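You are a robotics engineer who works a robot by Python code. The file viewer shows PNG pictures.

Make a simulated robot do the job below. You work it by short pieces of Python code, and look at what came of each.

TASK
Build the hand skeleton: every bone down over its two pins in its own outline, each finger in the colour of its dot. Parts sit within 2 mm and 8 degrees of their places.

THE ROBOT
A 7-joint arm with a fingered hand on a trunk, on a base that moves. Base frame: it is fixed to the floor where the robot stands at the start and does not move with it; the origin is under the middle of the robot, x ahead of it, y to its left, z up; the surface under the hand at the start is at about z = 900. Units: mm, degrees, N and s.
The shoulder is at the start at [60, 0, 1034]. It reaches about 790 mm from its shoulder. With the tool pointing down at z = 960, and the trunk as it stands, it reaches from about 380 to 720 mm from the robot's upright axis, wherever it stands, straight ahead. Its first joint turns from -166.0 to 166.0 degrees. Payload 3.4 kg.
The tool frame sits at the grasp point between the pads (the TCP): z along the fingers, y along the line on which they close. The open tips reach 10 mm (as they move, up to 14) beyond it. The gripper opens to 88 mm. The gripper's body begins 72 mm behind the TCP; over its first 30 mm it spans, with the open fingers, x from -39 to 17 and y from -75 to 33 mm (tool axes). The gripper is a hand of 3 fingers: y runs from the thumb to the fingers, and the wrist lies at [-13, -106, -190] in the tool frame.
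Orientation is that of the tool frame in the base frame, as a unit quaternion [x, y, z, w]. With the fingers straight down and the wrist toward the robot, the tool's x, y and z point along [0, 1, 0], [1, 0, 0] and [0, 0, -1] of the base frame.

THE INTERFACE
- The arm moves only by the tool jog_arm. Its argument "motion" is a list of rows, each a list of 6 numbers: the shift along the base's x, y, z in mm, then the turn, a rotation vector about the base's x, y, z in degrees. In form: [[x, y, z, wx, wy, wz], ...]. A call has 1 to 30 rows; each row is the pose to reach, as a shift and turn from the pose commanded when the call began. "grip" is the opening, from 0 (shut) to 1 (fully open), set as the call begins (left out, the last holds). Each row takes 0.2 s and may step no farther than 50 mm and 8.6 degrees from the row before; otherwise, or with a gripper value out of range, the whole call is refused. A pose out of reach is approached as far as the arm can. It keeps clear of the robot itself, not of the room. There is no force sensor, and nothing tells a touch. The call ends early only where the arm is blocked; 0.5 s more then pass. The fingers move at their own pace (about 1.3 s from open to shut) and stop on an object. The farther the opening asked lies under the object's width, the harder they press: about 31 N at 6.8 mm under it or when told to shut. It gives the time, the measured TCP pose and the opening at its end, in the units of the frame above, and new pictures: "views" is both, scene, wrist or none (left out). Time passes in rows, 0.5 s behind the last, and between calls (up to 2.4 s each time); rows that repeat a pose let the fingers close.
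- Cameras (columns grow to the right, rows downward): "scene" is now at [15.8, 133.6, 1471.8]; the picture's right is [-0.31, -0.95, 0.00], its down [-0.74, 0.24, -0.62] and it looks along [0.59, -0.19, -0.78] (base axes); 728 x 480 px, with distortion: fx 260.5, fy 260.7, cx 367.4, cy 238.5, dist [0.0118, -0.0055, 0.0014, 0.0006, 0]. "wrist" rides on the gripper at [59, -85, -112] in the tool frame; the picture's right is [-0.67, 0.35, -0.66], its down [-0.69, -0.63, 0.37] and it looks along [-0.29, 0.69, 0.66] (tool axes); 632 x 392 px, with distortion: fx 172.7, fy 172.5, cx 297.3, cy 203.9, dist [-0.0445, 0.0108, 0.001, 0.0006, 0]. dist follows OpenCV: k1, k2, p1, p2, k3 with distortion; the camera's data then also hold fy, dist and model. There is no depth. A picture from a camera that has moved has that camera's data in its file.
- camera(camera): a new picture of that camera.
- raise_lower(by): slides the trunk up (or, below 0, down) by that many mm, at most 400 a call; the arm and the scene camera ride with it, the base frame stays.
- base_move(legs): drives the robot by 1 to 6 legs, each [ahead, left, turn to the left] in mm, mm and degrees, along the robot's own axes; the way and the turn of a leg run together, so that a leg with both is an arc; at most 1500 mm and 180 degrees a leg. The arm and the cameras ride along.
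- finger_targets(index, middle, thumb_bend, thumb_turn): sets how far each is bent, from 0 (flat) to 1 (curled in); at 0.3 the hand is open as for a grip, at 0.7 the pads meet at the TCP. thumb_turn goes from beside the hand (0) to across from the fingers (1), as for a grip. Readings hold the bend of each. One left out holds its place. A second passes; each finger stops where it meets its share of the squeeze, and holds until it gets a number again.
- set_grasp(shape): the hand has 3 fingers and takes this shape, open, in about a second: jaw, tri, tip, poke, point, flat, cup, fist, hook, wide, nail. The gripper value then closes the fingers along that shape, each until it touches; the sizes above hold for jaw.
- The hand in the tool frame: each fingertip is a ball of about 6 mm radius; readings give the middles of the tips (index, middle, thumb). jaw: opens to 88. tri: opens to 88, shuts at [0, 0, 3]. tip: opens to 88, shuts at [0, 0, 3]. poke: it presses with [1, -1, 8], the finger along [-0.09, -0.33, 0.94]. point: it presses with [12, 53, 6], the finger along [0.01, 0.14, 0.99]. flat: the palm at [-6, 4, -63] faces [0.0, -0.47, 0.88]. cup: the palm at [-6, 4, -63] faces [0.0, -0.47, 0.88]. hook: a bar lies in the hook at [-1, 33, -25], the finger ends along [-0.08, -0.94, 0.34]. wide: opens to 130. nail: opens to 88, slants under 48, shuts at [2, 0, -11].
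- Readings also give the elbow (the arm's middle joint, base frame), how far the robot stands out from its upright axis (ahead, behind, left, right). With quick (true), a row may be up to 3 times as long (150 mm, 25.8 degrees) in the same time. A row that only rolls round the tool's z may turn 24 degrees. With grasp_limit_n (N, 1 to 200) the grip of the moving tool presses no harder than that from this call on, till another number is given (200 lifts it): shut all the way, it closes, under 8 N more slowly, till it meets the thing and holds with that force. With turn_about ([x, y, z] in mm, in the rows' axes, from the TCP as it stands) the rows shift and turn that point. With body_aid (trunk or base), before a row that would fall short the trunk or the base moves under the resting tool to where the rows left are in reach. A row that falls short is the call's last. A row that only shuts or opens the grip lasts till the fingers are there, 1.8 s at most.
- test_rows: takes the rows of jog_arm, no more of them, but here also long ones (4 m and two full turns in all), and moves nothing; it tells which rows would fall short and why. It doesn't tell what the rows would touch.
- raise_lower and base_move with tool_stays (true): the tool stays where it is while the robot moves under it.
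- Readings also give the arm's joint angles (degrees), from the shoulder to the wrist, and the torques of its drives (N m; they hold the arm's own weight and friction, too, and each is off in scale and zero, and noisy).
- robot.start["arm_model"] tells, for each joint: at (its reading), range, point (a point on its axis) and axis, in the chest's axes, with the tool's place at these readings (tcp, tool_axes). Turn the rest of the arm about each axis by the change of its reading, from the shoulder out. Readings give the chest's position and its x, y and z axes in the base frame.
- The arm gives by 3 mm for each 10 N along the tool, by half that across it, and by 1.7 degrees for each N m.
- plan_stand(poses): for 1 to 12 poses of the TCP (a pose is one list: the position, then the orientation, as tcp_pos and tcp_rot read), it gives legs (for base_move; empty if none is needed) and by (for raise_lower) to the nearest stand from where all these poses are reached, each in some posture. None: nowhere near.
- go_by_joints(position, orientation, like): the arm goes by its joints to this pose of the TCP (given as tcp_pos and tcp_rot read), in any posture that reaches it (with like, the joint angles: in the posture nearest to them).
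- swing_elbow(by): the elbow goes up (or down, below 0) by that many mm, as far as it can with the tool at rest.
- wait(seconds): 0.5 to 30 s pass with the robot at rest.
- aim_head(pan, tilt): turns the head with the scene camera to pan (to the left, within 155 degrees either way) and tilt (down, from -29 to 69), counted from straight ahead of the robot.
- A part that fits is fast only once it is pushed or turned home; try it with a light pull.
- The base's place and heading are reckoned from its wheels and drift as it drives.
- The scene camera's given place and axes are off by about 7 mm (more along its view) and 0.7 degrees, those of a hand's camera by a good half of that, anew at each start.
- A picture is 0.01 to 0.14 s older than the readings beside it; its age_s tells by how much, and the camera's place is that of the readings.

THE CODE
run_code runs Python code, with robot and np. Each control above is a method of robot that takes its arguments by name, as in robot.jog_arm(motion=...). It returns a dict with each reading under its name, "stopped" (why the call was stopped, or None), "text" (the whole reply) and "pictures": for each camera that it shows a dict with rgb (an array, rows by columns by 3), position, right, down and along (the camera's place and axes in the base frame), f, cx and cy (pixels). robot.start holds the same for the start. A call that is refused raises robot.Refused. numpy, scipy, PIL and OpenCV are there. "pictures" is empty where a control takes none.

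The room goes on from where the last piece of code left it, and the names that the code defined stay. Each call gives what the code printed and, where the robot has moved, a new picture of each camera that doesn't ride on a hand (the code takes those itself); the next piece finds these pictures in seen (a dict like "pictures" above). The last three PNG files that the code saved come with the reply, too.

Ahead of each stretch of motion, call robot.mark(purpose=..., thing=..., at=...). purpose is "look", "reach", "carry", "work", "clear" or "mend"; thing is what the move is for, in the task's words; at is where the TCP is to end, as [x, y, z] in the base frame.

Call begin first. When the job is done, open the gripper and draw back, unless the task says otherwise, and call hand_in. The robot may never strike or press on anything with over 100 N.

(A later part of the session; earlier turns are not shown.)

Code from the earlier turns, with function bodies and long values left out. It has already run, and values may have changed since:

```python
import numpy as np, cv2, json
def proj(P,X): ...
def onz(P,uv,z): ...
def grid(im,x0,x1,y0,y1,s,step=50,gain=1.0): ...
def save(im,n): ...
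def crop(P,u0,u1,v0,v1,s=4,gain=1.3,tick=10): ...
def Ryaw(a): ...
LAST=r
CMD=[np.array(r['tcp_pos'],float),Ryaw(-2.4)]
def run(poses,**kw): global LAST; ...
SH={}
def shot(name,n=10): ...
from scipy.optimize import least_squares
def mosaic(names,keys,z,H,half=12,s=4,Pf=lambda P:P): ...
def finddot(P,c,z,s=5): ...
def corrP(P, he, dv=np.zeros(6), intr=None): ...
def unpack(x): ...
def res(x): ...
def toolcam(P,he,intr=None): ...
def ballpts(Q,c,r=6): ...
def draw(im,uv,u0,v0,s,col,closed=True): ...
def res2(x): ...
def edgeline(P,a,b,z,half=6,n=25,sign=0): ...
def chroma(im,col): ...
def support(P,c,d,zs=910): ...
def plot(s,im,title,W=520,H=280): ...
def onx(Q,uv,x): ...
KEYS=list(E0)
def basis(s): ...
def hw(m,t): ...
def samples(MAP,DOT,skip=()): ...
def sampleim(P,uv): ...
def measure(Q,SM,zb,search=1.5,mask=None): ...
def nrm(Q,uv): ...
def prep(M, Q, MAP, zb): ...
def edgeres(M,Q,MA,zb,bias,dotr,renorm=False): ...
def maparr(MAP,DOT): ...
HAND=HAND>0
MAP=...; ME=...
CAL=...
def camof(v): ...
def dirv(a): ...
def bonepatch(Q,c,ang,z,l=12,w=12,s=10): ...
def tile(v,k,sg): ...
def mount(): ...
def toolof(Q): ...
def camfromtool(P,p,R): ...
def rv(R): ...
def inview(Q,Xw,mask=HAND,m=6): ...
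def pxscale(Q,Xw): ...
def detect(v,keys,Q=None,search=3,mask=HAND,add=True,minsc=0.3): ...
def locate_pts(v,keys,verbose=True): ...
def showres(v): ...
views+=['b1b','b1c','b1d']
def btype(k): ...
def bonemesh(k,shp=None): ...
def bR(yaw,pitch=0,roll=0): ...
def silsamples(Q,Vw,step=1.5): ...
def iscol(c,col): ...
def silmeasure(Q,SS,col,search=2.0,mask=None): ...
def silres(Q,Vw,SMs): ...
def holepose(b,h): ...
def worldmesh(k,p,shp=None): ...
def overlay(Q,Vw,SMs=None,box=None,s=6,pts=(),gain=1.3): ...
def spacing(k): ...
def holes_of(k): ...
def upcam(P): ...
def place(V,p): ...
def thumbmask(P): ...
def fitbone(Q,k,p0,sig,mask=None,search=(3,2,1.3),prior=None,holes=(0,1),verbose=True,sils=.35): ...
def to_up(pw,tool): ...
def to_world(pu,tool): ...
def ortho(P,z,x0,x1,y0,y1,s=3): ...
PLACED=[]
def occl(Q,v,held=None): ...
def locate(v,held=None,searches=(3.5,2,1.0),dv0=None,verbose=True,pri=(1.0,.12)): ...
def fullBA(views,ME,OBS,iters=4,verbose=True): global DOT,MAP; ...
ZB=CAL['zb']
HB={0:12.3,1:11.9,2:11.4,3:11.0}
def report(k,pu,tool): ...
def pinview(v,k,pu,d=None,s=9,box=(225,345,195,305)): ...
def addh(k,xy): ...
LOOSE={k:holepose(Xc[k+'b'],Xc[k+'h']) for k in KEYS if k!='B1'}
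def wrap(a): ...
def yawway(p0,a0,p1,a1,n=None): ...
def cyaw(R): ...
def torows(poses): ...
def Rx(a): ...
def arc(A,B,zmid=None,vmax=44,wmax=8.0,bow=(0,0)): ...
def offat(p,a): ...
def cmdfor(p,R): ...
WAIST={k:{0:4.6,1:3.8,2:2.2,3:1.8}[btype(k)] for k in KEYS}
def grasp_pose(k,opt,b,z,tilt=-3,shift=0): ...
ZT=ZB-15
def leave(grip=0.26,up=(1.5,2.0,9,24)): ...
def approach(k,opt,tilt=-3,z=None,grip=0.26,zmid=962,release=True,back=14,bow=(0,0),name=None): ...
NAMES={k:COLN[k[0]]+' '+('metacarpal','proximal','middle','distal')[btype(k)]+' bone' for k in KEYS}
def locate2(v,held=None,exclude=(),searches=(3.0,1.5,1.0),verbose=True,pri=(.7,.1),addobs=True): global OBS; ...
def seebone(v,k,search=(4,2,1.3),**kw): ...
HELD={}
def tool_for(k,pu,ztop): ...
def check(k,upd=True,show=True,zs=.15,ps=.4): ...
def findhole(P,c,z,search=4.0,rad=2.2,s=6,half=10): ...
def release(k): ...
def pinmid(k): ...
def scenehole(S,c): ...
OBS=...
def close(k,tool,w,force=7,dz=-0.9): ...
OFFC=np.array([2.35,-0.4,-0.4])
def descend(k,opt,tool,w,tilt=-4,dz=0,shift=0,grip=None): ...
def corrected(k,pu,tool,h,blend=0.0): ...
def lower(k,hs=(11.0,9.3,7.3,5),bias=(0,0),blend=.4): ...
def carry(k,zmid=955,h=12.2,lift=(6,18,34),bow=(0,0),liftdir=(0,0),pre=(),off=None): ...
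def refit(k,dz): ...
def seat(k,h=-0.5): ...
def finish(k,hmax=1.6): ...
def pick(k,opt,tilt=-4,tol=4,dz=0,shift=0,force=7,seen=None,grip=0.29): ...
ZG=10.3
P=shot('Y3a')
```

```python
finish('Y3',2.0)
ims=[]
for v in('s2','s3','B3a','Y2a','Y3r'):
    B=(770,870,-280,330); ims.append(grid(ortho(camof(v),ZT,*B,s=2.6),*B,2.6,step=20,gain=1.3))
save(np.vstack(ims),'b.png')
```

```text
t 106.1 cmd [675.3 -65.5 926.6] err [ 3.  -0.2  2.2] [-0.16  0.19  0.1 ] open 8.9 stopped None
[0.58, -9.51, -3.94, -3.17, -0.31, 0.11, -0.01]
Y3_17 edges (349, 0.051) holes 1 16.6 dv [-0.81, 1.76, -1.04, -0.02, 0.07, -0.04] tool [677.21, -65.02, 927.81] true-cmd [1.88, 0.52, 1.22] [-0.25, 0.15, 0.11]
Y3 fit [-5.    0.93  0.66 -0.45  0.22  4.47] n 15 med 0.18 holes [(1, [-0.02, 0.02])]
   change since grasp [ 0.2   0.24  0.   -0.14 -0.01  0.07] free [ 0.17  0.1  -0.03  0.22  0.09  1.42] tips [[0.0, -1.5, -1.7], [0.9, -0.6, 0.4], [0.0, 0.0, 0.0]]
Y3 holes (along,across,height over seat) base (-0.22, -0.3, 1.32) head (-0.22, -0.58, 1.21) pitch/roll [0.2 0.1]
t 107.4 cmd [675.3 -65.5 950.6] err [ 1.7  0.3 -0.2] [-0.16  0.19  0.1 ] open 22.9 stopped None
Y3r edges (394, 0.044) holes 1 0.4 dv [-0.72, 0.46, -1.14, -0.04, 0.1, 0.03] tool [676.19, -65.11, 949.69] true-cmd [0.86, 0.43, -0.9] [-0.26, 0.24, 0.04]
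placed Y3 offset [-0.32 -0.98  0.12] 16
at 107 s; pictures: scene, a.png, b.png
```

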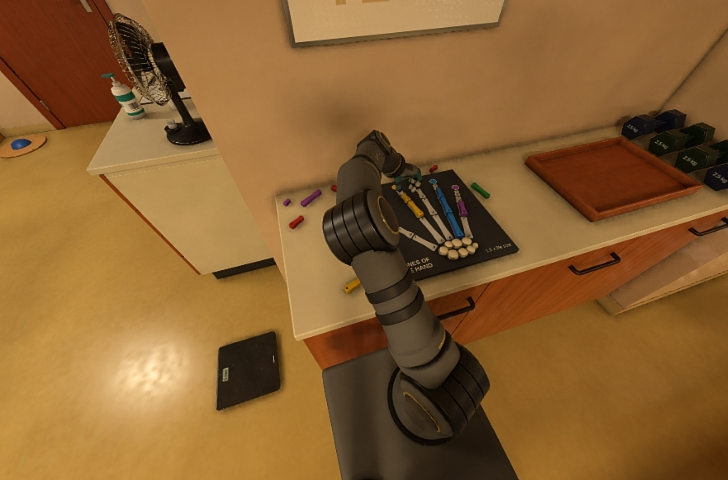

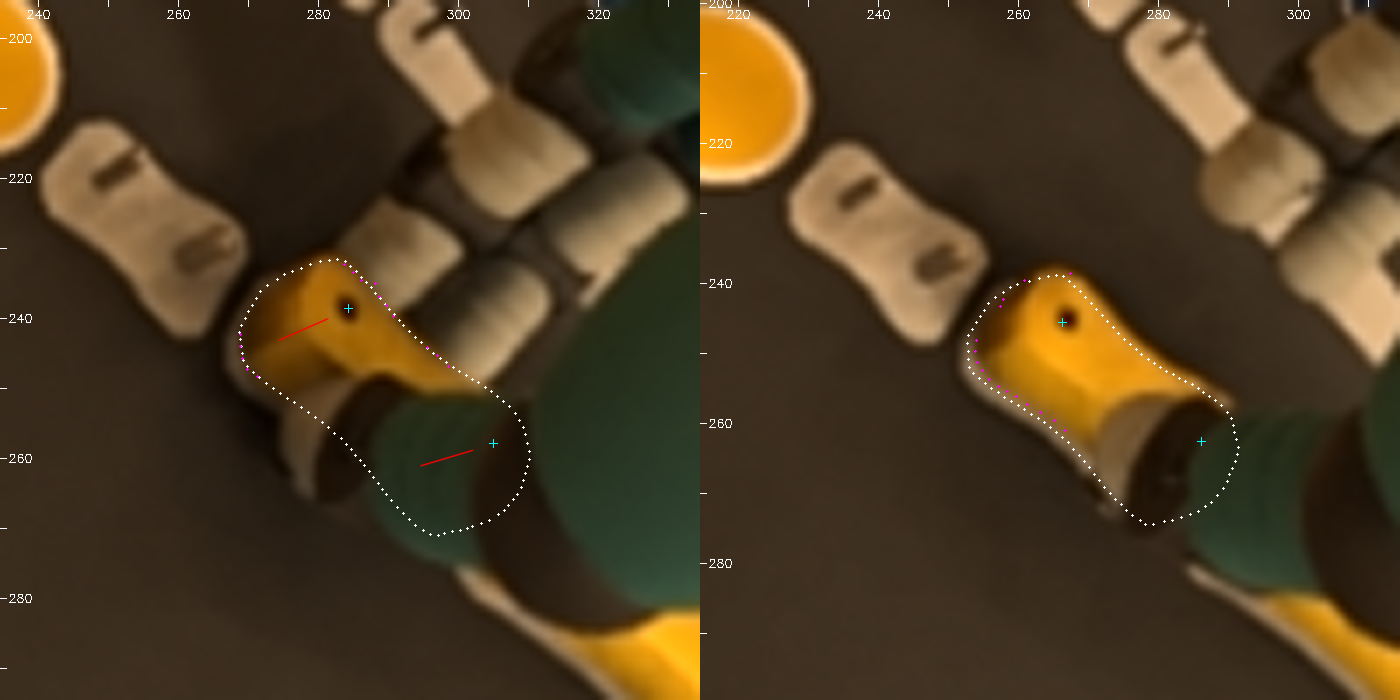

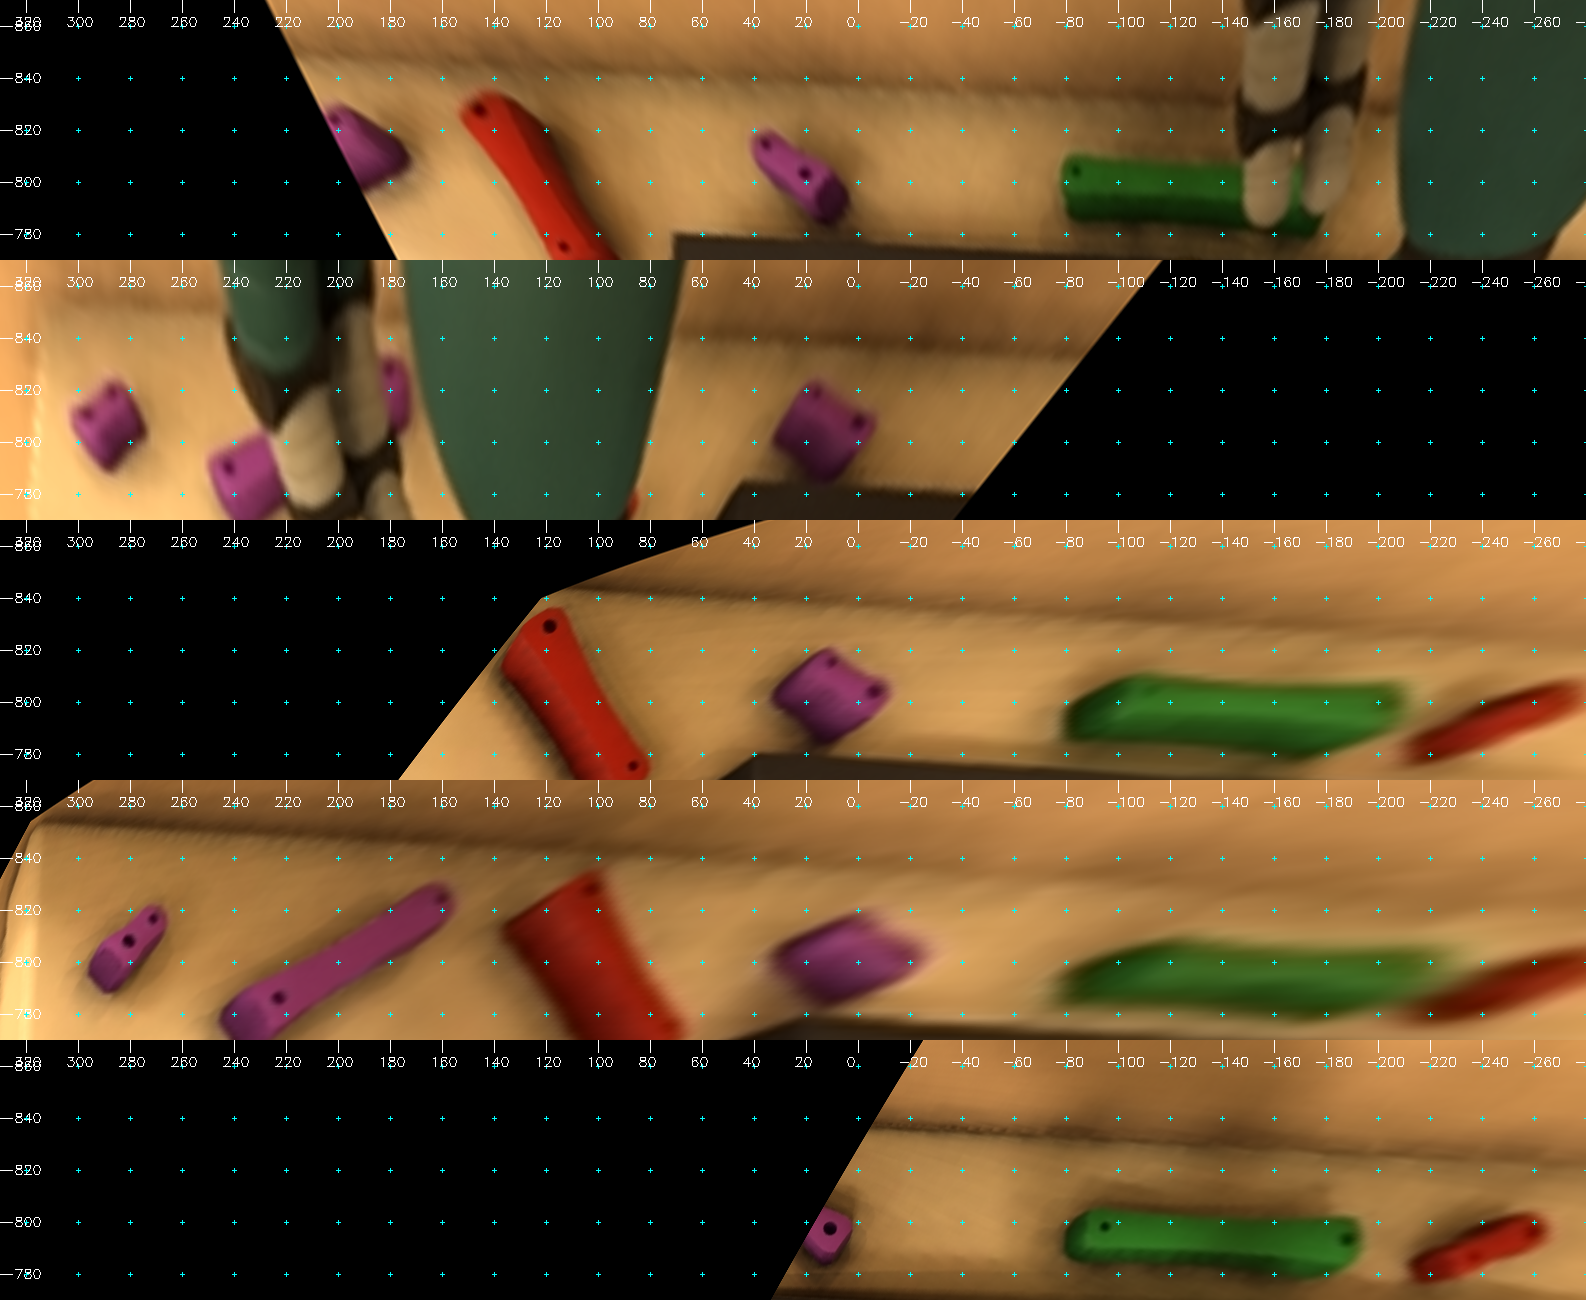

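```python
def fullmask(v):
    m=HAND|thumbmask(SH[v]); return cv2.dilate(m.astype(np.uint8),np.ones((9,9),np.uint8))>0
def verify(keys,views=None,minsc=.42):
    order=list(SH); out={}
    for k in keys:
        start=order.index('b1j' if k=='B1' else k+'r')
        for j in(0,1):
            c=np.r_[pinmid(k)+dirv(MAP[k][2])*holes_of(k)[j,0],CAL['zb']+HB[btype(k)]+.5]; ob=[]
            for v in order[start:]:
                if views and v not in views: continue
                if v not in ME or len(ME[v]['sc'])<150: continue
                Q=camof(v)
                if not inview(Q,c,fullmask(v)) or pxscale(Q,c)<minsc: continue
                c1,q=findhole(Q,c[:2],c[2],2.5)
                if c1 is not None and q>.4 and iscol(sampleim(Q,proj(Q,np.r_[c1+dirv(MAP[k][2])*(3.5 if j==0 else -3.5),c[2]])[None])[0],k[0]): ob.append((Q,proj(Q,np.r_[c1,c[2]])))
            if len(ob)<2: print(k,'bh'[j],'views',len(ob)); continue
            f=least_squares(lambda X:np.concatenate([(proj(Q,X)-u)/.2 for Q,u in ob]+[(X-c)/5]),c,loss='soft_l1'); sd=np.sqrt(np.diag(np.linalg.inv(f.jac.T@f.jac)))
            e=f.x-c; d=dirv(MAP[k][2]); out[k,j]=f.x
            print(k,'bh'[j],'views',len(ob),'along %.2f across %.2f'%(e[:2]@d,e[1]*d[0]-e[0]*d[1]),'top over board %.2f +- %.2f'%(f.x[2]-CAL['zb'],sd[2]),'res %.2f'%np.median(np.abs(f.fun[:-3])*.2))
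    return out
verify(PLACED);
```

```text
B1 b views 8 along -0.24 across 0.59 top over board 13.14 +- 0.12 res 0.11
B1 h views 9 along -0.10 across 0.39 top over board 12.91 +- 0.09 res 0.07
B3 b views 4 along -0.25 across 0.21 top over board 12.31 +- 1.70 res 0.05
B3 h views 5 along -0.11 across 0.40 top over board 12.11 +- 0.45 res 0.02
Y2 b views 0
Y2 h views 1
B2 b views 4 along 0.52 across 0.63 top over board 12.43 +- 1.54 res 0.02
B2 h views 1
P2 b views 1
P2 h views 0
Y3 b views 0
Y3 h views 0
at 107 s; pictures: none, as the robot has not moved
```

```python
HB={k:v+.95 for k,v in HB.items()}; ZT=ZB-15.95; ZG+=.95
YOFF=[1.0]
def grasp_pose(k,opt,b,z,tilt=-3,shift=0):
    sg=1 if opt=='L' else -1; a=b[3]-90*sg
    R=Ryaw(a)@Rx(tilt); c=b[:2]+dirv(b[3])*(WAIST[k]+1.6*sg+shift)+dirv(a)*YOFF[0]
    return np.r_[c,z],R
def envelope(op):
    f=(op-26)/2   # finger travel per side
    E=[((5,19+f,3),6.5),((-9,19+f,3),6.5),((6,27+f*.8,-8),6.5),((-10,27+f*.8,-8),6.5),((8.5,32.5+f*.5,-32),7),((-12.5,32.5+f*.5,-32),7),((11,25,-68),9),((-15,25,-68),9),((59,-75,-115),24),((-13,-106,-190),50),((-13,-55,-130),45)]
    return E+[((x,33,z),0) for x in(17,-39) for z in(-72,-102)]
def wallgap(poses,op=26):
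    n=np.array([1,-.052,0]); n/=np.linalg.norm(n); g=[]
    for p,R in poses:
        g.append(min((837.2*n[0]-(p+R@np.array(c))@n-r,i) for i,(c,r) in enumerate(envelope(op))))
    return min(g)
YOFF[0]=-3.5
for k,o in(('P3','L'),('R1','R'),('P1','R'),('P4','R'),('G1','L'),('R3','L')):
    print(k,[(t,np.round(wallgap([grasp_pose(k,o,LOOSE[k],911,t)],25),1).tolist()) for t in(-4,-6)])
def approach(k,opt,tilt=-4,z=None,grip=0.36,zmid=962,back=14,bow=(0,0),via=(),dry=False):
    p,R=grasp_pose(k,opt,LOOSE[k],z or ZT+43,tilt); p=p-np.r_[dirv(cyaw(R))*back,0]; T=(p-OFFC,cmdfor(p,R)[1])
    rows=[]; A=tuple(CMD)
    for w in via: rows+=arc(A,w,zmid); A=w
    rows+=arc(A,T,zmid,bow=bow); t=robot.test_rows(motion=torows(rows[::-2][::-1] if len(rows)>30 else rows))['text']
    g=wallgap([(p_+OFFC,R_) for p_,R_ in rows],grip*85+2); print('rows',len(rows),'wall gap',np.round(g,1))
    if 'every row is in reach' not in t: print(t); raise RuntimeError('reach')
    if dry: return rows
    assert g[0]>4
    robot.mark(purpose='reach',thing=NAMES[k],at=grasp_pose(k,opt,LOOSE[k],ZT+11)[0].round().tolist())
    return run(rows,grip=grip)
approach('P3','L',tilt=-5.5,grip=0.28,zmid=955,back=12)
P=shot('P3a'); save(crop(P,0,632,0,392,2,1.2,20),'b.png'); print(LAST['elbow'],LAST['joint angles'],LAST['trunk travel left (down, up)'])
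seen_=seebone('P3a','P3',search=(5,3,1.5,1.3))
save(overlay(camof('P3a'),place(bonemesh('P3'),seen_[1]),seen_[2],(235,335,195,295),7,place(holes_of('P3'),seen_[1])),'a.png')
```

```text
P3 [(-4, [5.1, 4.0]), (-6, [6.1, 4.0])]
R1 [(-4, [26.7, 4.0]), (-6, [27.4, 4.0])]
P1 [(-4, [11.5, 13.0]), (-6, [13.6, 13.0])]
P4 [(-4, [7.5, 13.0]), (-6, [9.4, 13.0])]
G1 [(-4, [6.3, 5.0]), (-6, [7.6, 5.0])]
R3 [(-4, [2.1, 13.0]), (-6, [4.4, 13.0])]
rows 8 wall gap [15.6  4. ]
t 109.6 cmd [784.8  31.4 943.2] err [0.4 0.9 1. ] [0.03 0.03 0.06] open 23.0 stopped None
[382.8, 157.1, 1202.8] [-17.0, 44.4, -29.0, 70.7, -6.5, 33.1, 40.8] [-507.0, 83.0]
P3a edges (167, 0.057) holes 0 0 dv [-0.07, 0.04, -0.21, -0.02, -0.02, 0.0] tool [785.83, 32.59, 943.77] true-cmd [1.06, 1.21, 0.58] [0.08, -0.02, 0.15]
P3 fit [797.74  18.94 912.14  53.23  -0.    -0.  ] n 28 med 0.21 holes [(0, [0.0, -0.04]), (1, [-0.02, -0.07])]
   moved [0.28 0.   0.17]
at 110 s; pictures: scene, b.png, a.png
```

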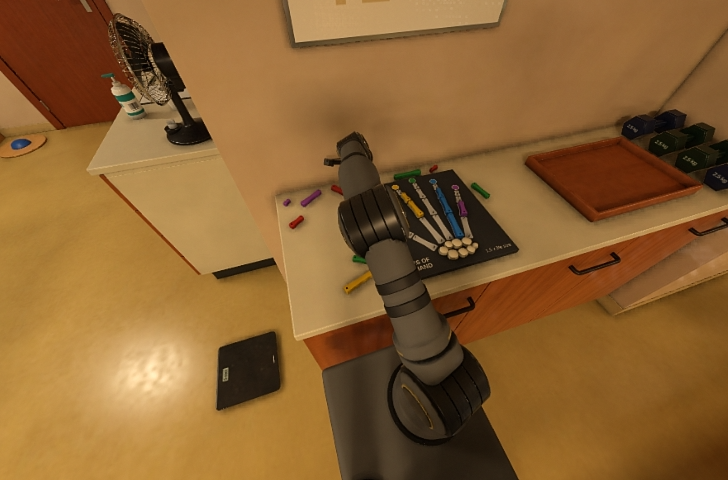

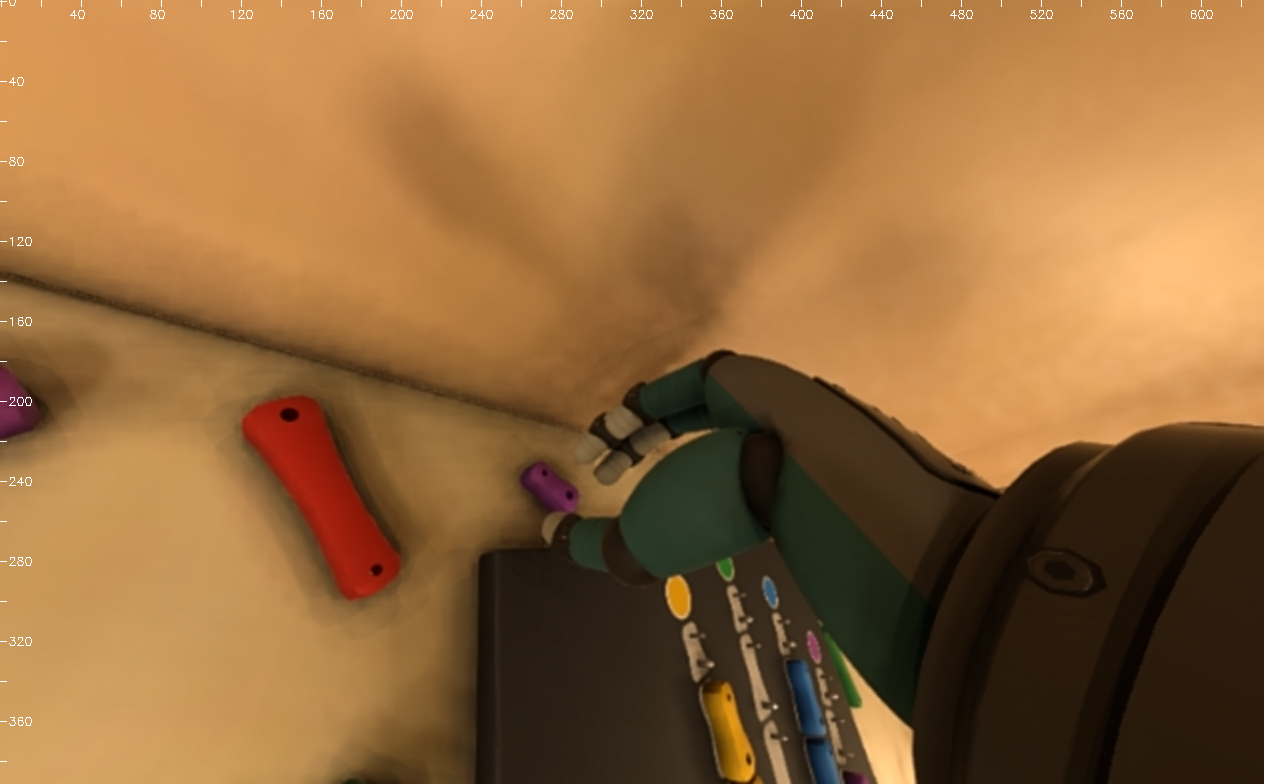

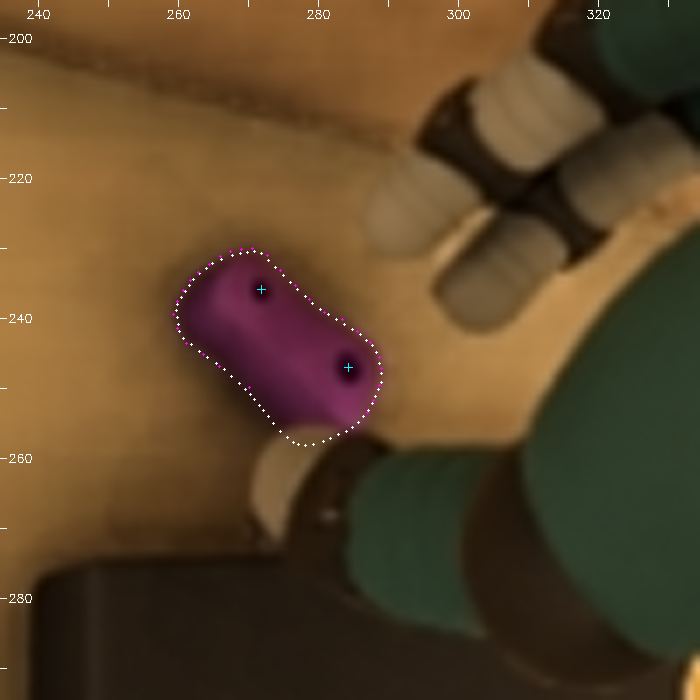

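```python
YOFF[0]=-2.8
pick('P3','L',tilt=-5.5,seen=seen_,grip=0.30); assert HELD['tiph'].max()<10.2
carry('P3',lift=(6,18,34),liftdir=(-10,0)); save(check('P3'),'b.png'); print(LAST['elbow'],LAST['joint angles'])
```

```text
t 110.8 cmd [795.6  23.2 911.3] err [2.1 0.7 0.4] [-0.1   0.32 -0.07] open 25.2 stopped None
[[5.3, 18.9, 3.1], [-9.1, 19.0, 3.1], [-0.2, -18.5, 2.9]] [-0.25, -12.54, -2.41, -4.64, -0.06, -0.35, 0.01]
P3b edges (49, 0.077) holes 0 0 dv [-0.62, 0.59, -0.57, 0.04, 0.0, -0.04] tool [797.23, 24.3, 911.64] true-cmd [1.59, 1.13, 0.35] [-0.13, 0.19, 0.14]
P3 fit [797.6   19.41 912.14  52.36   0.     0.  ] n 27 med 0.22 holes [(0, [-0.08, -0.07]), (1, [0.02, 0.09])]
   moved [-0.14  0.47 -0.86]
   in hand before closing [-3.7  -3.26  0.18 -0.88 -0.21  5.45]
t 112.4 cmd [795.6  23.2 910.5] err [0.6 1.  1.9] [-0.16  0.17  0.09] open 9.5 stopped None
[[4.7, 9.8, 3.1], [-9.9, 11.4, 3.1], [-0.7, -12.4, 2.8]] [0.08, -11.59, -2.22, -4.64, -0.02, -0.16, 0.01]
P3c edges (49, 0.082) holes 0 0 dv [0.4, 0.11, -0.07, 0.01, 0.01, 0.03] tool [796.77, 23.86, 911.12] true-cmd [1.13, 0.69, 0.61] [-0.14, 0.11, 0.04]
P3 fit [-3.66  0.12  0.69  2.06 -0.18  5.53] n 20 med 0.09 holes []
P3 fit [-3.63  0.1   0.67  2.09  0.01  5.65] n 21 med 0.09 holes []
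   tip heights over the counter [9.2 9.4 7.4]
t 116.4 cmd [ 612.8 -219.2  939.5] err [1.8 0.8 0.1] [-0.03 -0.07  0.29] open 9.4 stopped None
[[4.7, 9.8, 3.1], [-9.9, 11.4, 3.1], [0.5, -10.5, 2.8]] [-0.34, -12.17, -3.97, -4.04, -0.37, -0.16, 0.07]
P3_18 edges (274, 0.053) holes 0 0 dv [-0.05, 0.96, -0.71, -0.03, 0.04, -0.03] tool [614.88, -219.26, 938.78] true-cmd [2.05, -0.08, -0.74] [-0.08, -0.05, 0.32]
P3 fit [-3.42  0.44  0.69  2.98 -0.19  5.52] n 18 med 0.18 holes []
   change since grasp [ 0.24  0.32  0.    0.92 -0.01 -0.01] free [ 0.26  0.33  0.01  0.57 -0.22 -0.16] tips [[0.0, 0.0, 0.0], [0.0, 0.0, 0.0], [1.2, 1.9, 0.0]]
P3 holes (along,across,height over seat) base (0.09, 0.24, 11.33) head (0.08, 0.6, 11.33) pitch/roll [-0.   0.1]
[412.0, 95.6, 1151.4] [-2.2, 57.9, -51.1, 60.2, -0.7, 68.3, 83.0]
at 116 s; pictures: scene, a.png, b.png
```

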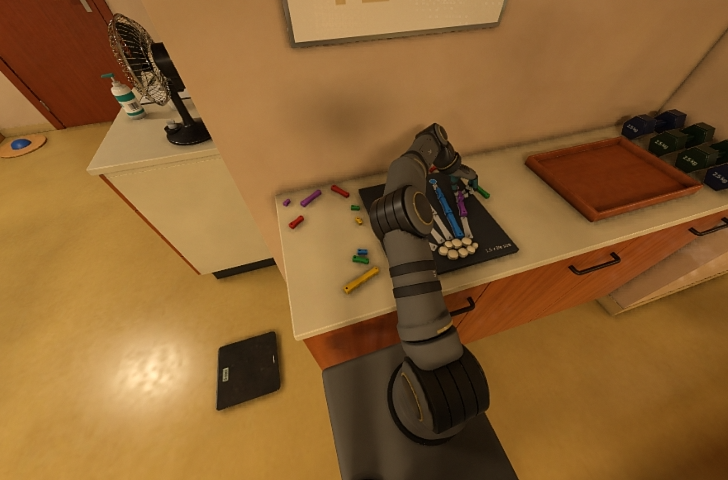

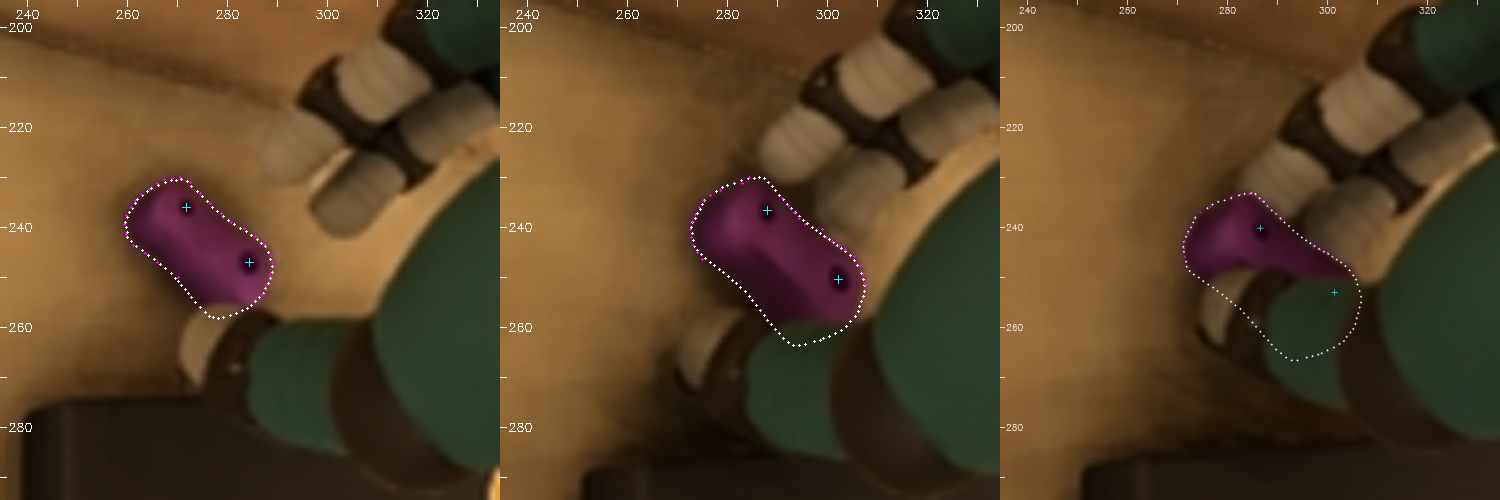

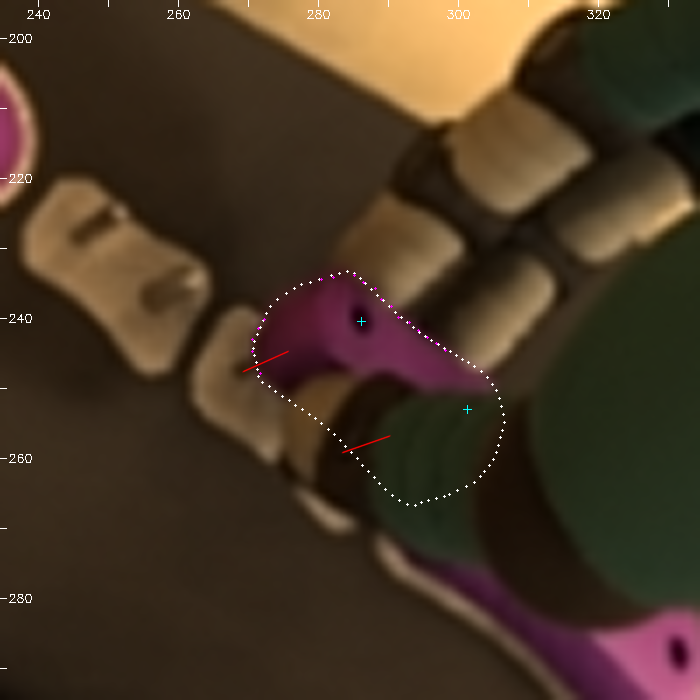

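```python
def thumbmask(P):
    m=np.zeros((392,632),np.uint8); op=P['read'].get('opening',30); ty=-(12.6+max(0,op-9)*.4); s=(ty+14.8)/6.0
    pts=np.array([(271,252),(284,249),(293,252),(308,252),(314,240),(332,223),(365,210),(632,210),(632,392),(400,392),(380,272),(330,286),(319,289),(308,286),(296,282),(276,272),(270,264)],float)
    pts+=np.array([2,-8])*s*(1 if s<0 else .8)
    cv2.fillPoly(m,[pts.astype(np.int32)],1); return m>0
old={k:MAP[k].copy() for k in KEYS}; zb0=CAL['zb']
for v in('b1g','B3_1','B2_9','P2_12','Y3_15','P3_18','P2r','Y2_5','P3a','B3a','G3a','Y2a','B2a','P2a'): 
    if v not in views: views.append(v)
for v in('B3a','G3a','Y2a','B2a','P2a'): ME.pop(v,None)
fullBA(views,ME,OBS,iters=3,verbose=False)
print({k:(MAP[k]-old[k])[:4].round(2).tolist() for k in KEYS})
print({v:CAL['dv'][v].round(1).tolist() for v in views})
```

```text
cost 1333 he [ 1.22 -5.68  9.03  0.03  0.2   0.45] sd [0.46 0.31 0.48 0.05 0.07 0.05] tool [ 0.49 10.26  3.1 ]
intr [-0.22 -0.04 -0.37 -0.27  0.01 -0.  ] [0.15 0.11 0.26 0.15 0.03 0.01] zb 916.04 0.65 dotr 11.47
{'R1': [-0.24, -0.63, -0.05, -0.0], 'R2': [-0.22, -0.68, -0.06, 0.05], 'R3': [-0.19, -0.72, -0.06, 0.05], 'Y1': [-0.25, -0.65, -0.03, 0.05], 'Y2': [-0.22, -0.71, -0.04, 0.06], 'Y3': [-0.18, -0.74, -0.04, 0.06], 'Y4': [-0.25, -0.77, -0.04, -0.12], 'G1': [-0.27, -0.65, -0.05, 0.07], 'G2': [-0.26, -0.72, -0.04, 0.08], 'G3': [-0.22, -0.76, -0.04, 0.12], 'G4': [-0.29, -0.78, -0.04, -0.05], 'B1': [-0.29, -0.65, -0.05, 0.07], 'B2': [-0.29, -0.72, -0.05, 0.04], 'B3': [-0.28, -0.78, -0.05, 0.07], 'B4': [-0.28, -0.81, -0.05, 0.02], 'P1': [-0.33, -0.66, -0.05, 0.08], 'P2': [-0.32, -0.73, -0.05, 0.08], 'P3': [-0.31, -0.78, -0.05, 0.04], 'P4': [-0.29, -0.82, -0.05, 0.04]}
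{'s1': [0.9, 0.9, 0.3, -0.0, -0.1, -0.0], 's2': [-0.1, -1.0, 0.9, 0.0, -0.0, 0.1], 's3': [-0.3, -0.3, -0.4, 0.0, 0.1, -0.1], 'w1': [-0.7, 0.1, 0.3, 0.0, 0.0, -0.0], 'w0': [1.0, 1.8, -0.0, -0.0, 0.0, 0.1], 'b1a': [0.1, 0.2, 0.5, -0.0, 0.0, -0.0], 'b1b': [0.3, -0.3, -0.1, 0.1, -0.0, 0.0], 'b1c': [0.1, -0.7, 0.1, -0.0, 0.1, 0.0], 'b1d': [-0.6, -0.1, 0.9, -0.1, 0.0, -0.0], 'b1f': [-0.4, -0.7, 0.1, 0.1, 0.0, 0.0], 'b1g': [0.1, 0.1, -0.2, 0.0, 0.1, 0.1], 'B3_1': [0.9, 0.1, -0.9, -0.0, -0.0, 0.0], 'B2_9': [-0.0, 0.2, -1.0, 0.0, -0.1, -0.0], 'P2_12': [0.5, 0.4, 0.5, 0.1, -0.0, -0.0], 'Y3_15': [0.0, 0.2, 0.6, -0.0, 0.1, -0.0], 'P3_18': [-0.4, 1.1, -0.0, 0.0, 0.0, -0.0], 'P2r': [-0.3, 0.2, -0.6, 0.0, 0.0, 0.0], 'Y2_5': [0.1, 0.4, 0.5, -0.0, 0.0, -0.0], 'P3a': [-0.2, -0.6, 0.3, -0.0, 0.0, 0.0], 'B3a': [-0.3, -0.8, -0.7, -0.0, 0.0, -0.0], 'G3a': [-0.2, -0.1, -0.4, -0.0, 0.0, -0.0], 'Y2a': [0.5, 0.7, -0.2, 0.0, -0.1, -0.0], 'B2a': [0.0, 0.5, -0.3, 0.0, 0.0, 0.0], 'P2a': [-0.2, -0.2, -0.2, 0.0, 0.0, 0.0]}
at 116 s; pictures: none, as the robot has not moved
```

```python
ZB=CAL['zb']; ZT=ZB-15.95; ZG+=.25
def off_of(vs):
    o=[]
    for v in vs:
        p,R=locate2(v,verbose=False,addobs=False,searches=(2,1.0)); o.append(p-SH[v]['cmd'][0])
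    return np.array(o)
o=off_of(['B3_2','Y2_7','B2_10','P2_13','Y3_16']); print(o.round(1)); OFFB=o.mean(0)
o=off_of(['B3b','G3b','Y2b','B2b','P2b','Y3b','P3b']); print(o.round(1)); OFFC=o.mean(0); print(OFFB,OFFC)
HELD['tool']=locate2(HELD['v'],held=('P3',HELD['pu'])); refit('P3',-0.27)
lower('P3',hs=(10.4,9.0,7.0,4.5),blend=.15); save(check('P3'),'a.png')
```

```text
[[ 2.  -1.   0.8]
 [ 2.5 -0.2 -0.5]
 [ 2.5 -1.  -0.1]
 [ 1.6 -0.   0.1]
 [ 2.2 -0.1  0. ]]
[[ 2.7 -0.9  0.2]
 [ 3.6 -0.1  0.7]
 [ 2.9 -1.6 -0.2]
 [ 1.3 -0.4  0.2]
 [ 2.3 -0.8  0.2]
 [ 0.6  0.5  0.2]
 [ 1.8  0.8  0.8]]
[ 2.19906636 -0.43996069  0.07095217] [ 2.18022647 -0.37328107  0.29123441]
P3_18 edges (273, 0.049) holes 0 0 dv [-0.07, -0.11, -0.17, -0.0, 0.01, -0.04] tool [614.91, -220.28, 939.25] true-cmd [2.07, -1.09, -0.27] [-0.06, -0.09, 0.31]
P3 fit [-3.69  0.52  0.42  0.77 -0.18  5.6 ] n 19 med 0.2 holes [(1, [-0.02, 0.03])]
P3 holes (along,across,height over seat) base (0.21, 0.55, 11.18) head (0.21, 0.22, 11.25) pitch/roll [-0.2  0.2]
t 117.5 cmd [ 612.5 -219.5  932.7] err [2.6 0.3 0.1] [-0.17  0.1   0.19] open 9.4 stopped None
[-0.4, -12.1, -3.94, -3.96, -0.34, -0.15, 0.07]
P3_19 edges (251, 0.05) holes 0 0 dv [0.37, -0.8, -0.44, -0.02, -0.03, -0.03] tool [614.86, -220.41, 932.28] true-cmd [2.35, -0.9, -0.47] [-0.35, 0.21, 0.21]
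P3 fit [-3.73  0.52  0.41  0.07 -0.18  5.53] n 15 med 0.15 holes [(1, [0.0, 0.01])]
   change since grasp [-0.07  0.4  -0.   -1.99  0.    0.01] free [-0.29  0.15 -0.62 -1.95 -0.13 -0.01] tips [[0.0, 0.0, 0.0], [0.0, 0.0, 0.0], [1.2, 1.9, 0.0]]
P3 holes (along,across,height over seat) base (0.17, 0.33, 4.27) head (0.17, 0.07, 4.24) pitch/roll [ 0.1 -0.5]
at 117 s; pictures: scene, a.png
```

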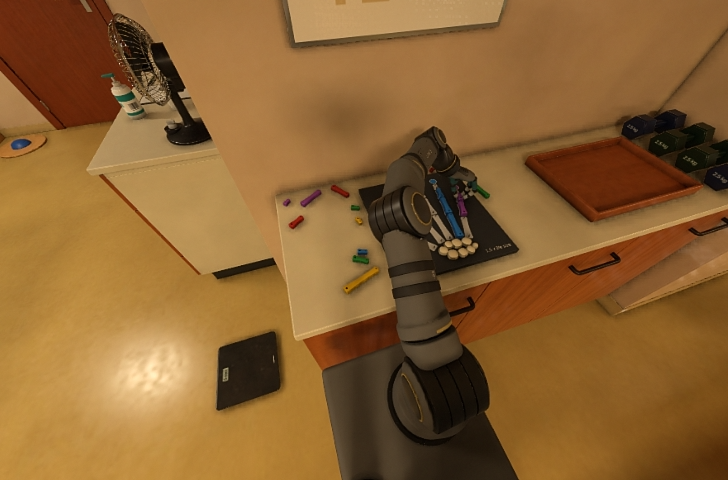

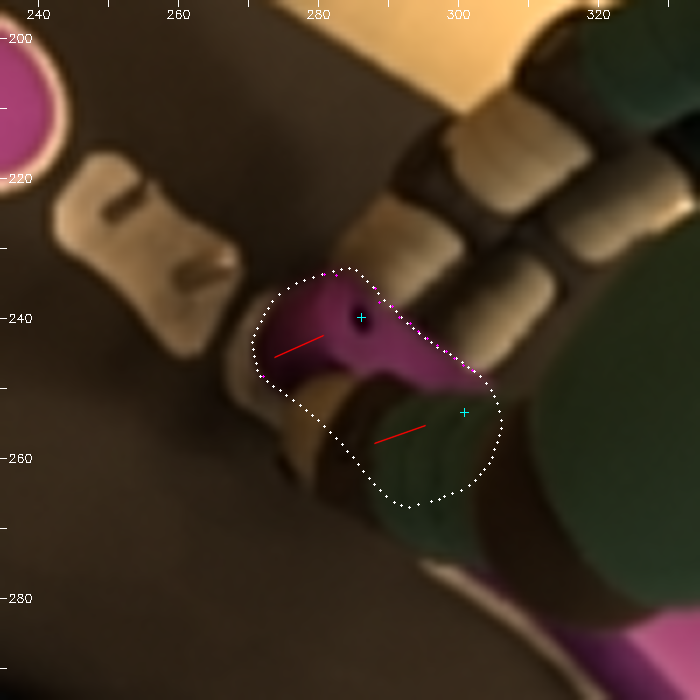

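```python
def seat(k,h=-1.0):
    e=HELD['e']; dz=h-e[:,2].mean(); c0=CMD[0].copy()
    r=run([(c0+[0,0,dz*.55],CMD[1]),(c0+[0,0,dz],CMD[1])]); print(r['joint torques'])
    return check(k,upd=False)
finish('P3',1.2)
locate2('P3a',verbose=False,addobs=False); Q=camof('P3a'); z=ZT+HB[0]
hb,_=findhole(Q,onz(Q,(144.5,206.5),z)[0][:2],z); hh,_=findhole(Q,onz(Q,(188,284.7),z)[0][:2],z); print(hb,hh,np.linalg.norm(hb-hh))
addh_=lambda k,c: CAL['X'].__setitem__(k,np.r_[c,z])
addh_('R1b',hb); addh_('R1h',hh); LOOSE['R1']=holepose(CAL['X']['R1b'],CAL['X']['R1h']); print(LOOSE['R1'])
YOFF[0]=1.0
approach('R1','R',grip=0.34,zmid=962)
P=shot('R1a'); save(crop(P,0,632,0,392,2,1.2,20),'b.png'); print(LAST['elbow'],LAST['joint angles'],LAST['trunk travel left (down, up)'])
```

```text
t 118.1 cmd [ 612.5 -219.5  927.5] err [0.9 0.  0.9] [-0.17  0.1   0.19] open 9.6 stopped None
[0.86, -11.37, -3.86, -3.66, -0.31, 0.07, 0.02]
P3_20 edges (235, 0.055) holes 0 0 dv [0.78, -0.83, 0.07, -0.04, 0.06, -0.02] tool [614.4, -220.9, 928.32] true-cmd [1.89, -1.39, 0.83] [-0.29, 0.19, 0.24]
P3 fit [-3.68  0.58  0.42  0.25 -0.2   5.43] n 16 med 0.13 holes [(1, [0.02, -0.05])]
   change since grasp [-0.02  0.46  0.   -1.81 -0.02 -0.1 ] free [ 0.08  0.75 -0.06 -2.35 -0.59 -2.  ] tips [[0.0, 0.0, 0.0], [1.1, 0.4, -0.3], [1.7, 0.4, 0.6]]
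P3 holes (along,across,height over seat) base (-0.02, -0.28, 0.31) head (-0.02, -0.47, 0.28) pitch/roll [ 0.1 -0.5]
t 119.6 cmd [ 612.5 -219.5  951.5] err [1.7 0.6 0.3] [-0.17  0.1   0.19] open 22.8 stopped None
P3r edges (288, 0.051) holes 0 0 dv [-0.47, -0.13, -0.07, 0.01, -0.03, 0.06] tool [613.86, -219.77, 951.17] true-cmd [1.36, -0.26, -0.31] [-0.3, 0.2, 0.2]
placed P3 offset [-0.09 -0.23  1.11] 29
[814.24590488 126.76091089] [765.48709953  97.08253532] 57.08088187615813
[ 789.86650221  111.9217231   913.34386021 -148.67207645]
rows 11 wall gap [31.2  4. ]
t 122.2 cmd [778.4 121.8 942.8] err [3.6 2.  2.8] [-0.11 -0.06  0.02] open 27.0 stopped None
[399.7, 211.3, 1156.7] [-30.0, 56.7, -38.2, 52.4, -7.3, 60.2, 70.7] [-507.0, 83.0]
at 122 s; pictures: scene, a.png, b.png
```

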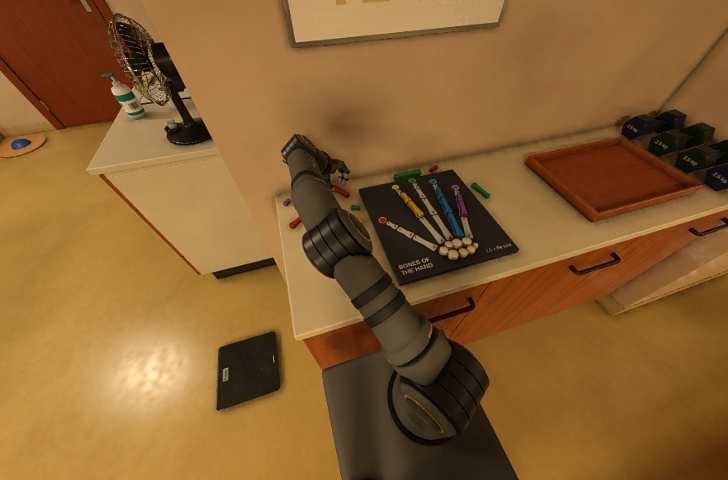

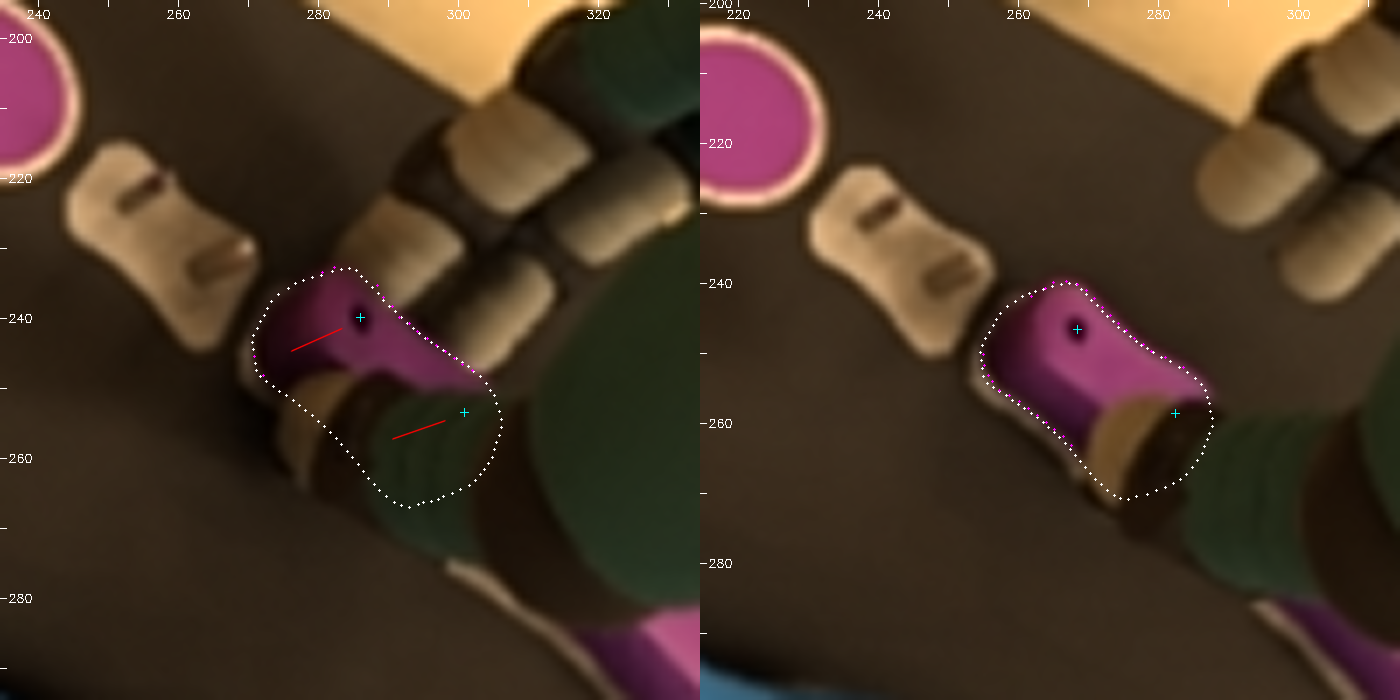

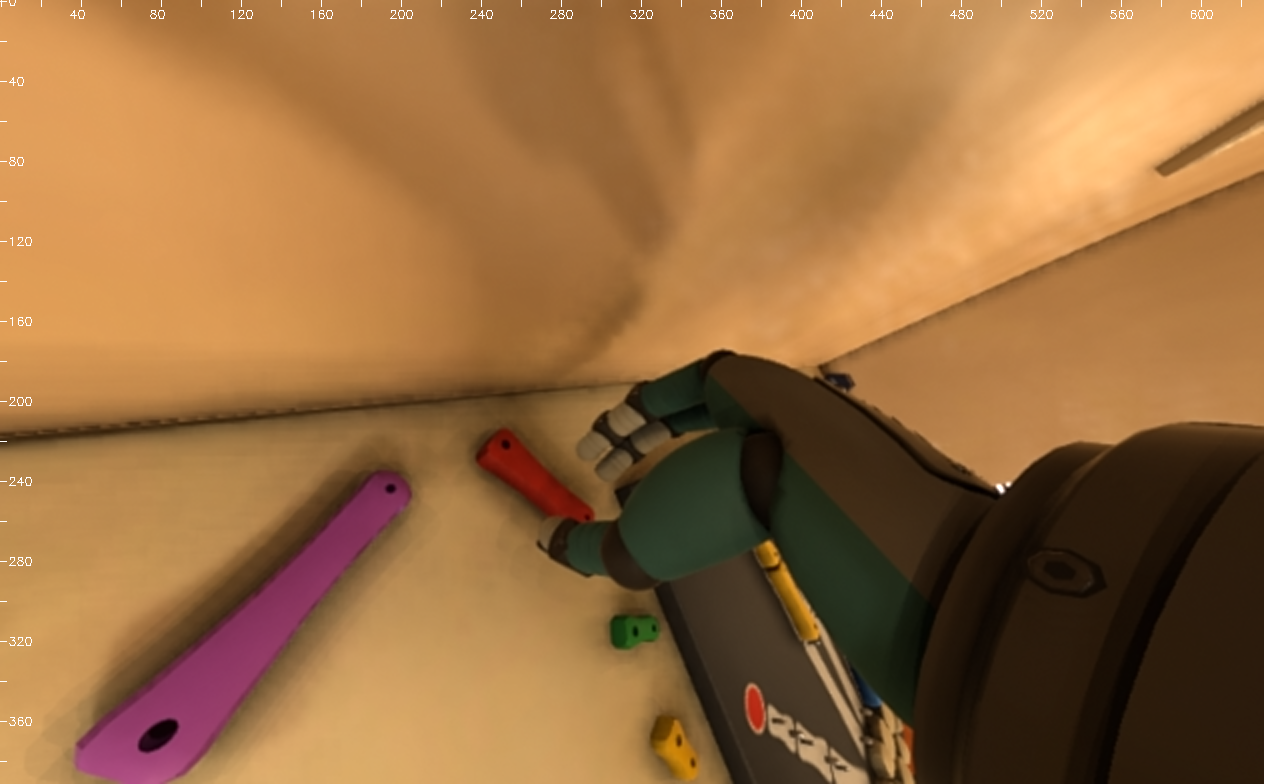

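```python
m=MAP['R1'].copy(); m[:2]-=dirv(m[2])*(69.1-m[3])/2; m[3]=69.1; MAP['R1']=m; R1SEEN=True
pick('R1','R'); assert HELD['tiph'].max()<10.2
carry('R1',lift=(6,18,34),liftdir=(-12,0)); save(check('R1'),'b.png'); print(LAST['elbow'],LAST['joint angles'])
save(crop(SH[HELD['v']],0,632,0,392,2,1.2,20),'c.png')
```

```text
R1a edges (25, 0.032) holes 5 1.7 dv [-0.33, -0.38, 0.11, 0.03, -0.07, -0.06] tool [781.92, 122.59, 944.51] true-cmd [3.56, 0.75, 1.7] [-0.09, -0.29, 0.05]
R1 fit [ 789.57  111.65  913.35 -148.75    0.     -0.  ] n 78 med 0.13 holes [(0, [-0.09, 0.11])]
   moved [-0.29 -0.27 -0.07]
t 123.6 cmd [784.9 109.2 911.1] err [ 0.7 -0.1  0.7] [0.02 0.02 0.  ] open 24.3 stopped None
[[5.0, 19.4, 3.3], [-10.3, 17.6, 3.4], [1.5, -18.4, 2.8]] [0.2, -12.81, -2.91, -4.81, -0.2, -0.02, 0.02]
R1b edges 0 holes 2 0.8 dv [0.17, -0.16, -0.0, -0.0, -0.01, 0.03] tool [787.05, 109.04, 912.0] true-cmd [2.19, -0.18, 0.91] [0.12, -0.06, 0.07]
R1 fit [ 789.89  111.46  913.35 -148.51    0.01   -0.  ] n 78 med 0.22 holes [(0, [-0.16, 0.09])]
   moved [ 0.31 -0.19  0.23]
   in hand before closing [   3.68    0.51    1.4  -179.79    0.11   -3.71]
t 124.9 cmd [784.9 109.2 910.6] err [ 0.4 -0.   1.1] [0.02 0.02 0.  ] open 7.5 stopped None
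[[4.8, 11.4, 3.9], [-8.8, 10.3, 3.9], [-0.3, -13.1, 2.7]] [0.03, -12.92, -3.0, -4.63, -0.23, -0.17, 0.01]
R1c edges 0 holes 2 0.2 dv [0.12, -0.14, -0.01, -0.0, -0.01, 0.01] tool [786.71, 109.18, 911.88] true-cmd [1.85, -0.04, 1.31] [0.13, -0.04, 0.05]
R1 fit [   3.78    0.49    1.53 -183.38    0.14   -3.69] n 74 med 0.16 holes [(0, [-0.12, 0.06])]
R1 fit [   4.16    1.59    3.24 -183.26    0.25   -4.31] n 74 med 0.13 holes [(0, [-0.0, 0.03])]
   tip heights over the counter [8.6 8.6 8.2]
t 131.4 cmd [499.6 -35.9 942.4] err [2.1 0.2 0.9] [-0.06  0.   -0.22] open 7.4 stopped None
t 132.0 cmd [499.6 -35.9 939.9] err [ 2.  -1.2 -1.1] [-0.07 -0.   -0.26] open 7.4 stopped None
[[5.0, 9.6, 3.8], [-8.8, 10.3, 3.9], [-0.3, -13.1, 2.7]] [-0.19, -10.27, 1.75, -4.22, 0.24, 0.32, 0.0]
R1_21 edges (334, 0.082) holes 0 0 dv [-0.49, -0.18, 0.26, 0.09, 0.03, 0.01] tool [500.65, -37.34, 940.25] true-cmd [1.03, -1.41, 0.3] [-0.0, 0.15, -0.17]
R1 fit [   4.04    0.67    1.57 -182.38    0.22   -3.79] n 49 med 0.2 holes [(0, [-0.03, 0.03])]
   change since grasp [ 0.27  0.18  0.04  1.01  0.09 -0.1 ] free [ 0.18  0.01 -0.38  0.66 -0.18  1.01] tips [[0.2, -1.8, -0.1], [0.0, 0.0, 0.0], [0.0, 0.0, 0.0]]
R1 holes (along,across,height over seat) base (-1.76, -0.78, 12.53) head (-1.76, 0.05, 12.4) pitch/roll [ 0.1 -0. ]
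[299.1, -19.3, 1214.7] [54.1, 39.2, 35.5, 81.6, -0.4, 100.3, -146.7]
at 132 s; pictures: scene, a.png, b.png, c.png
```

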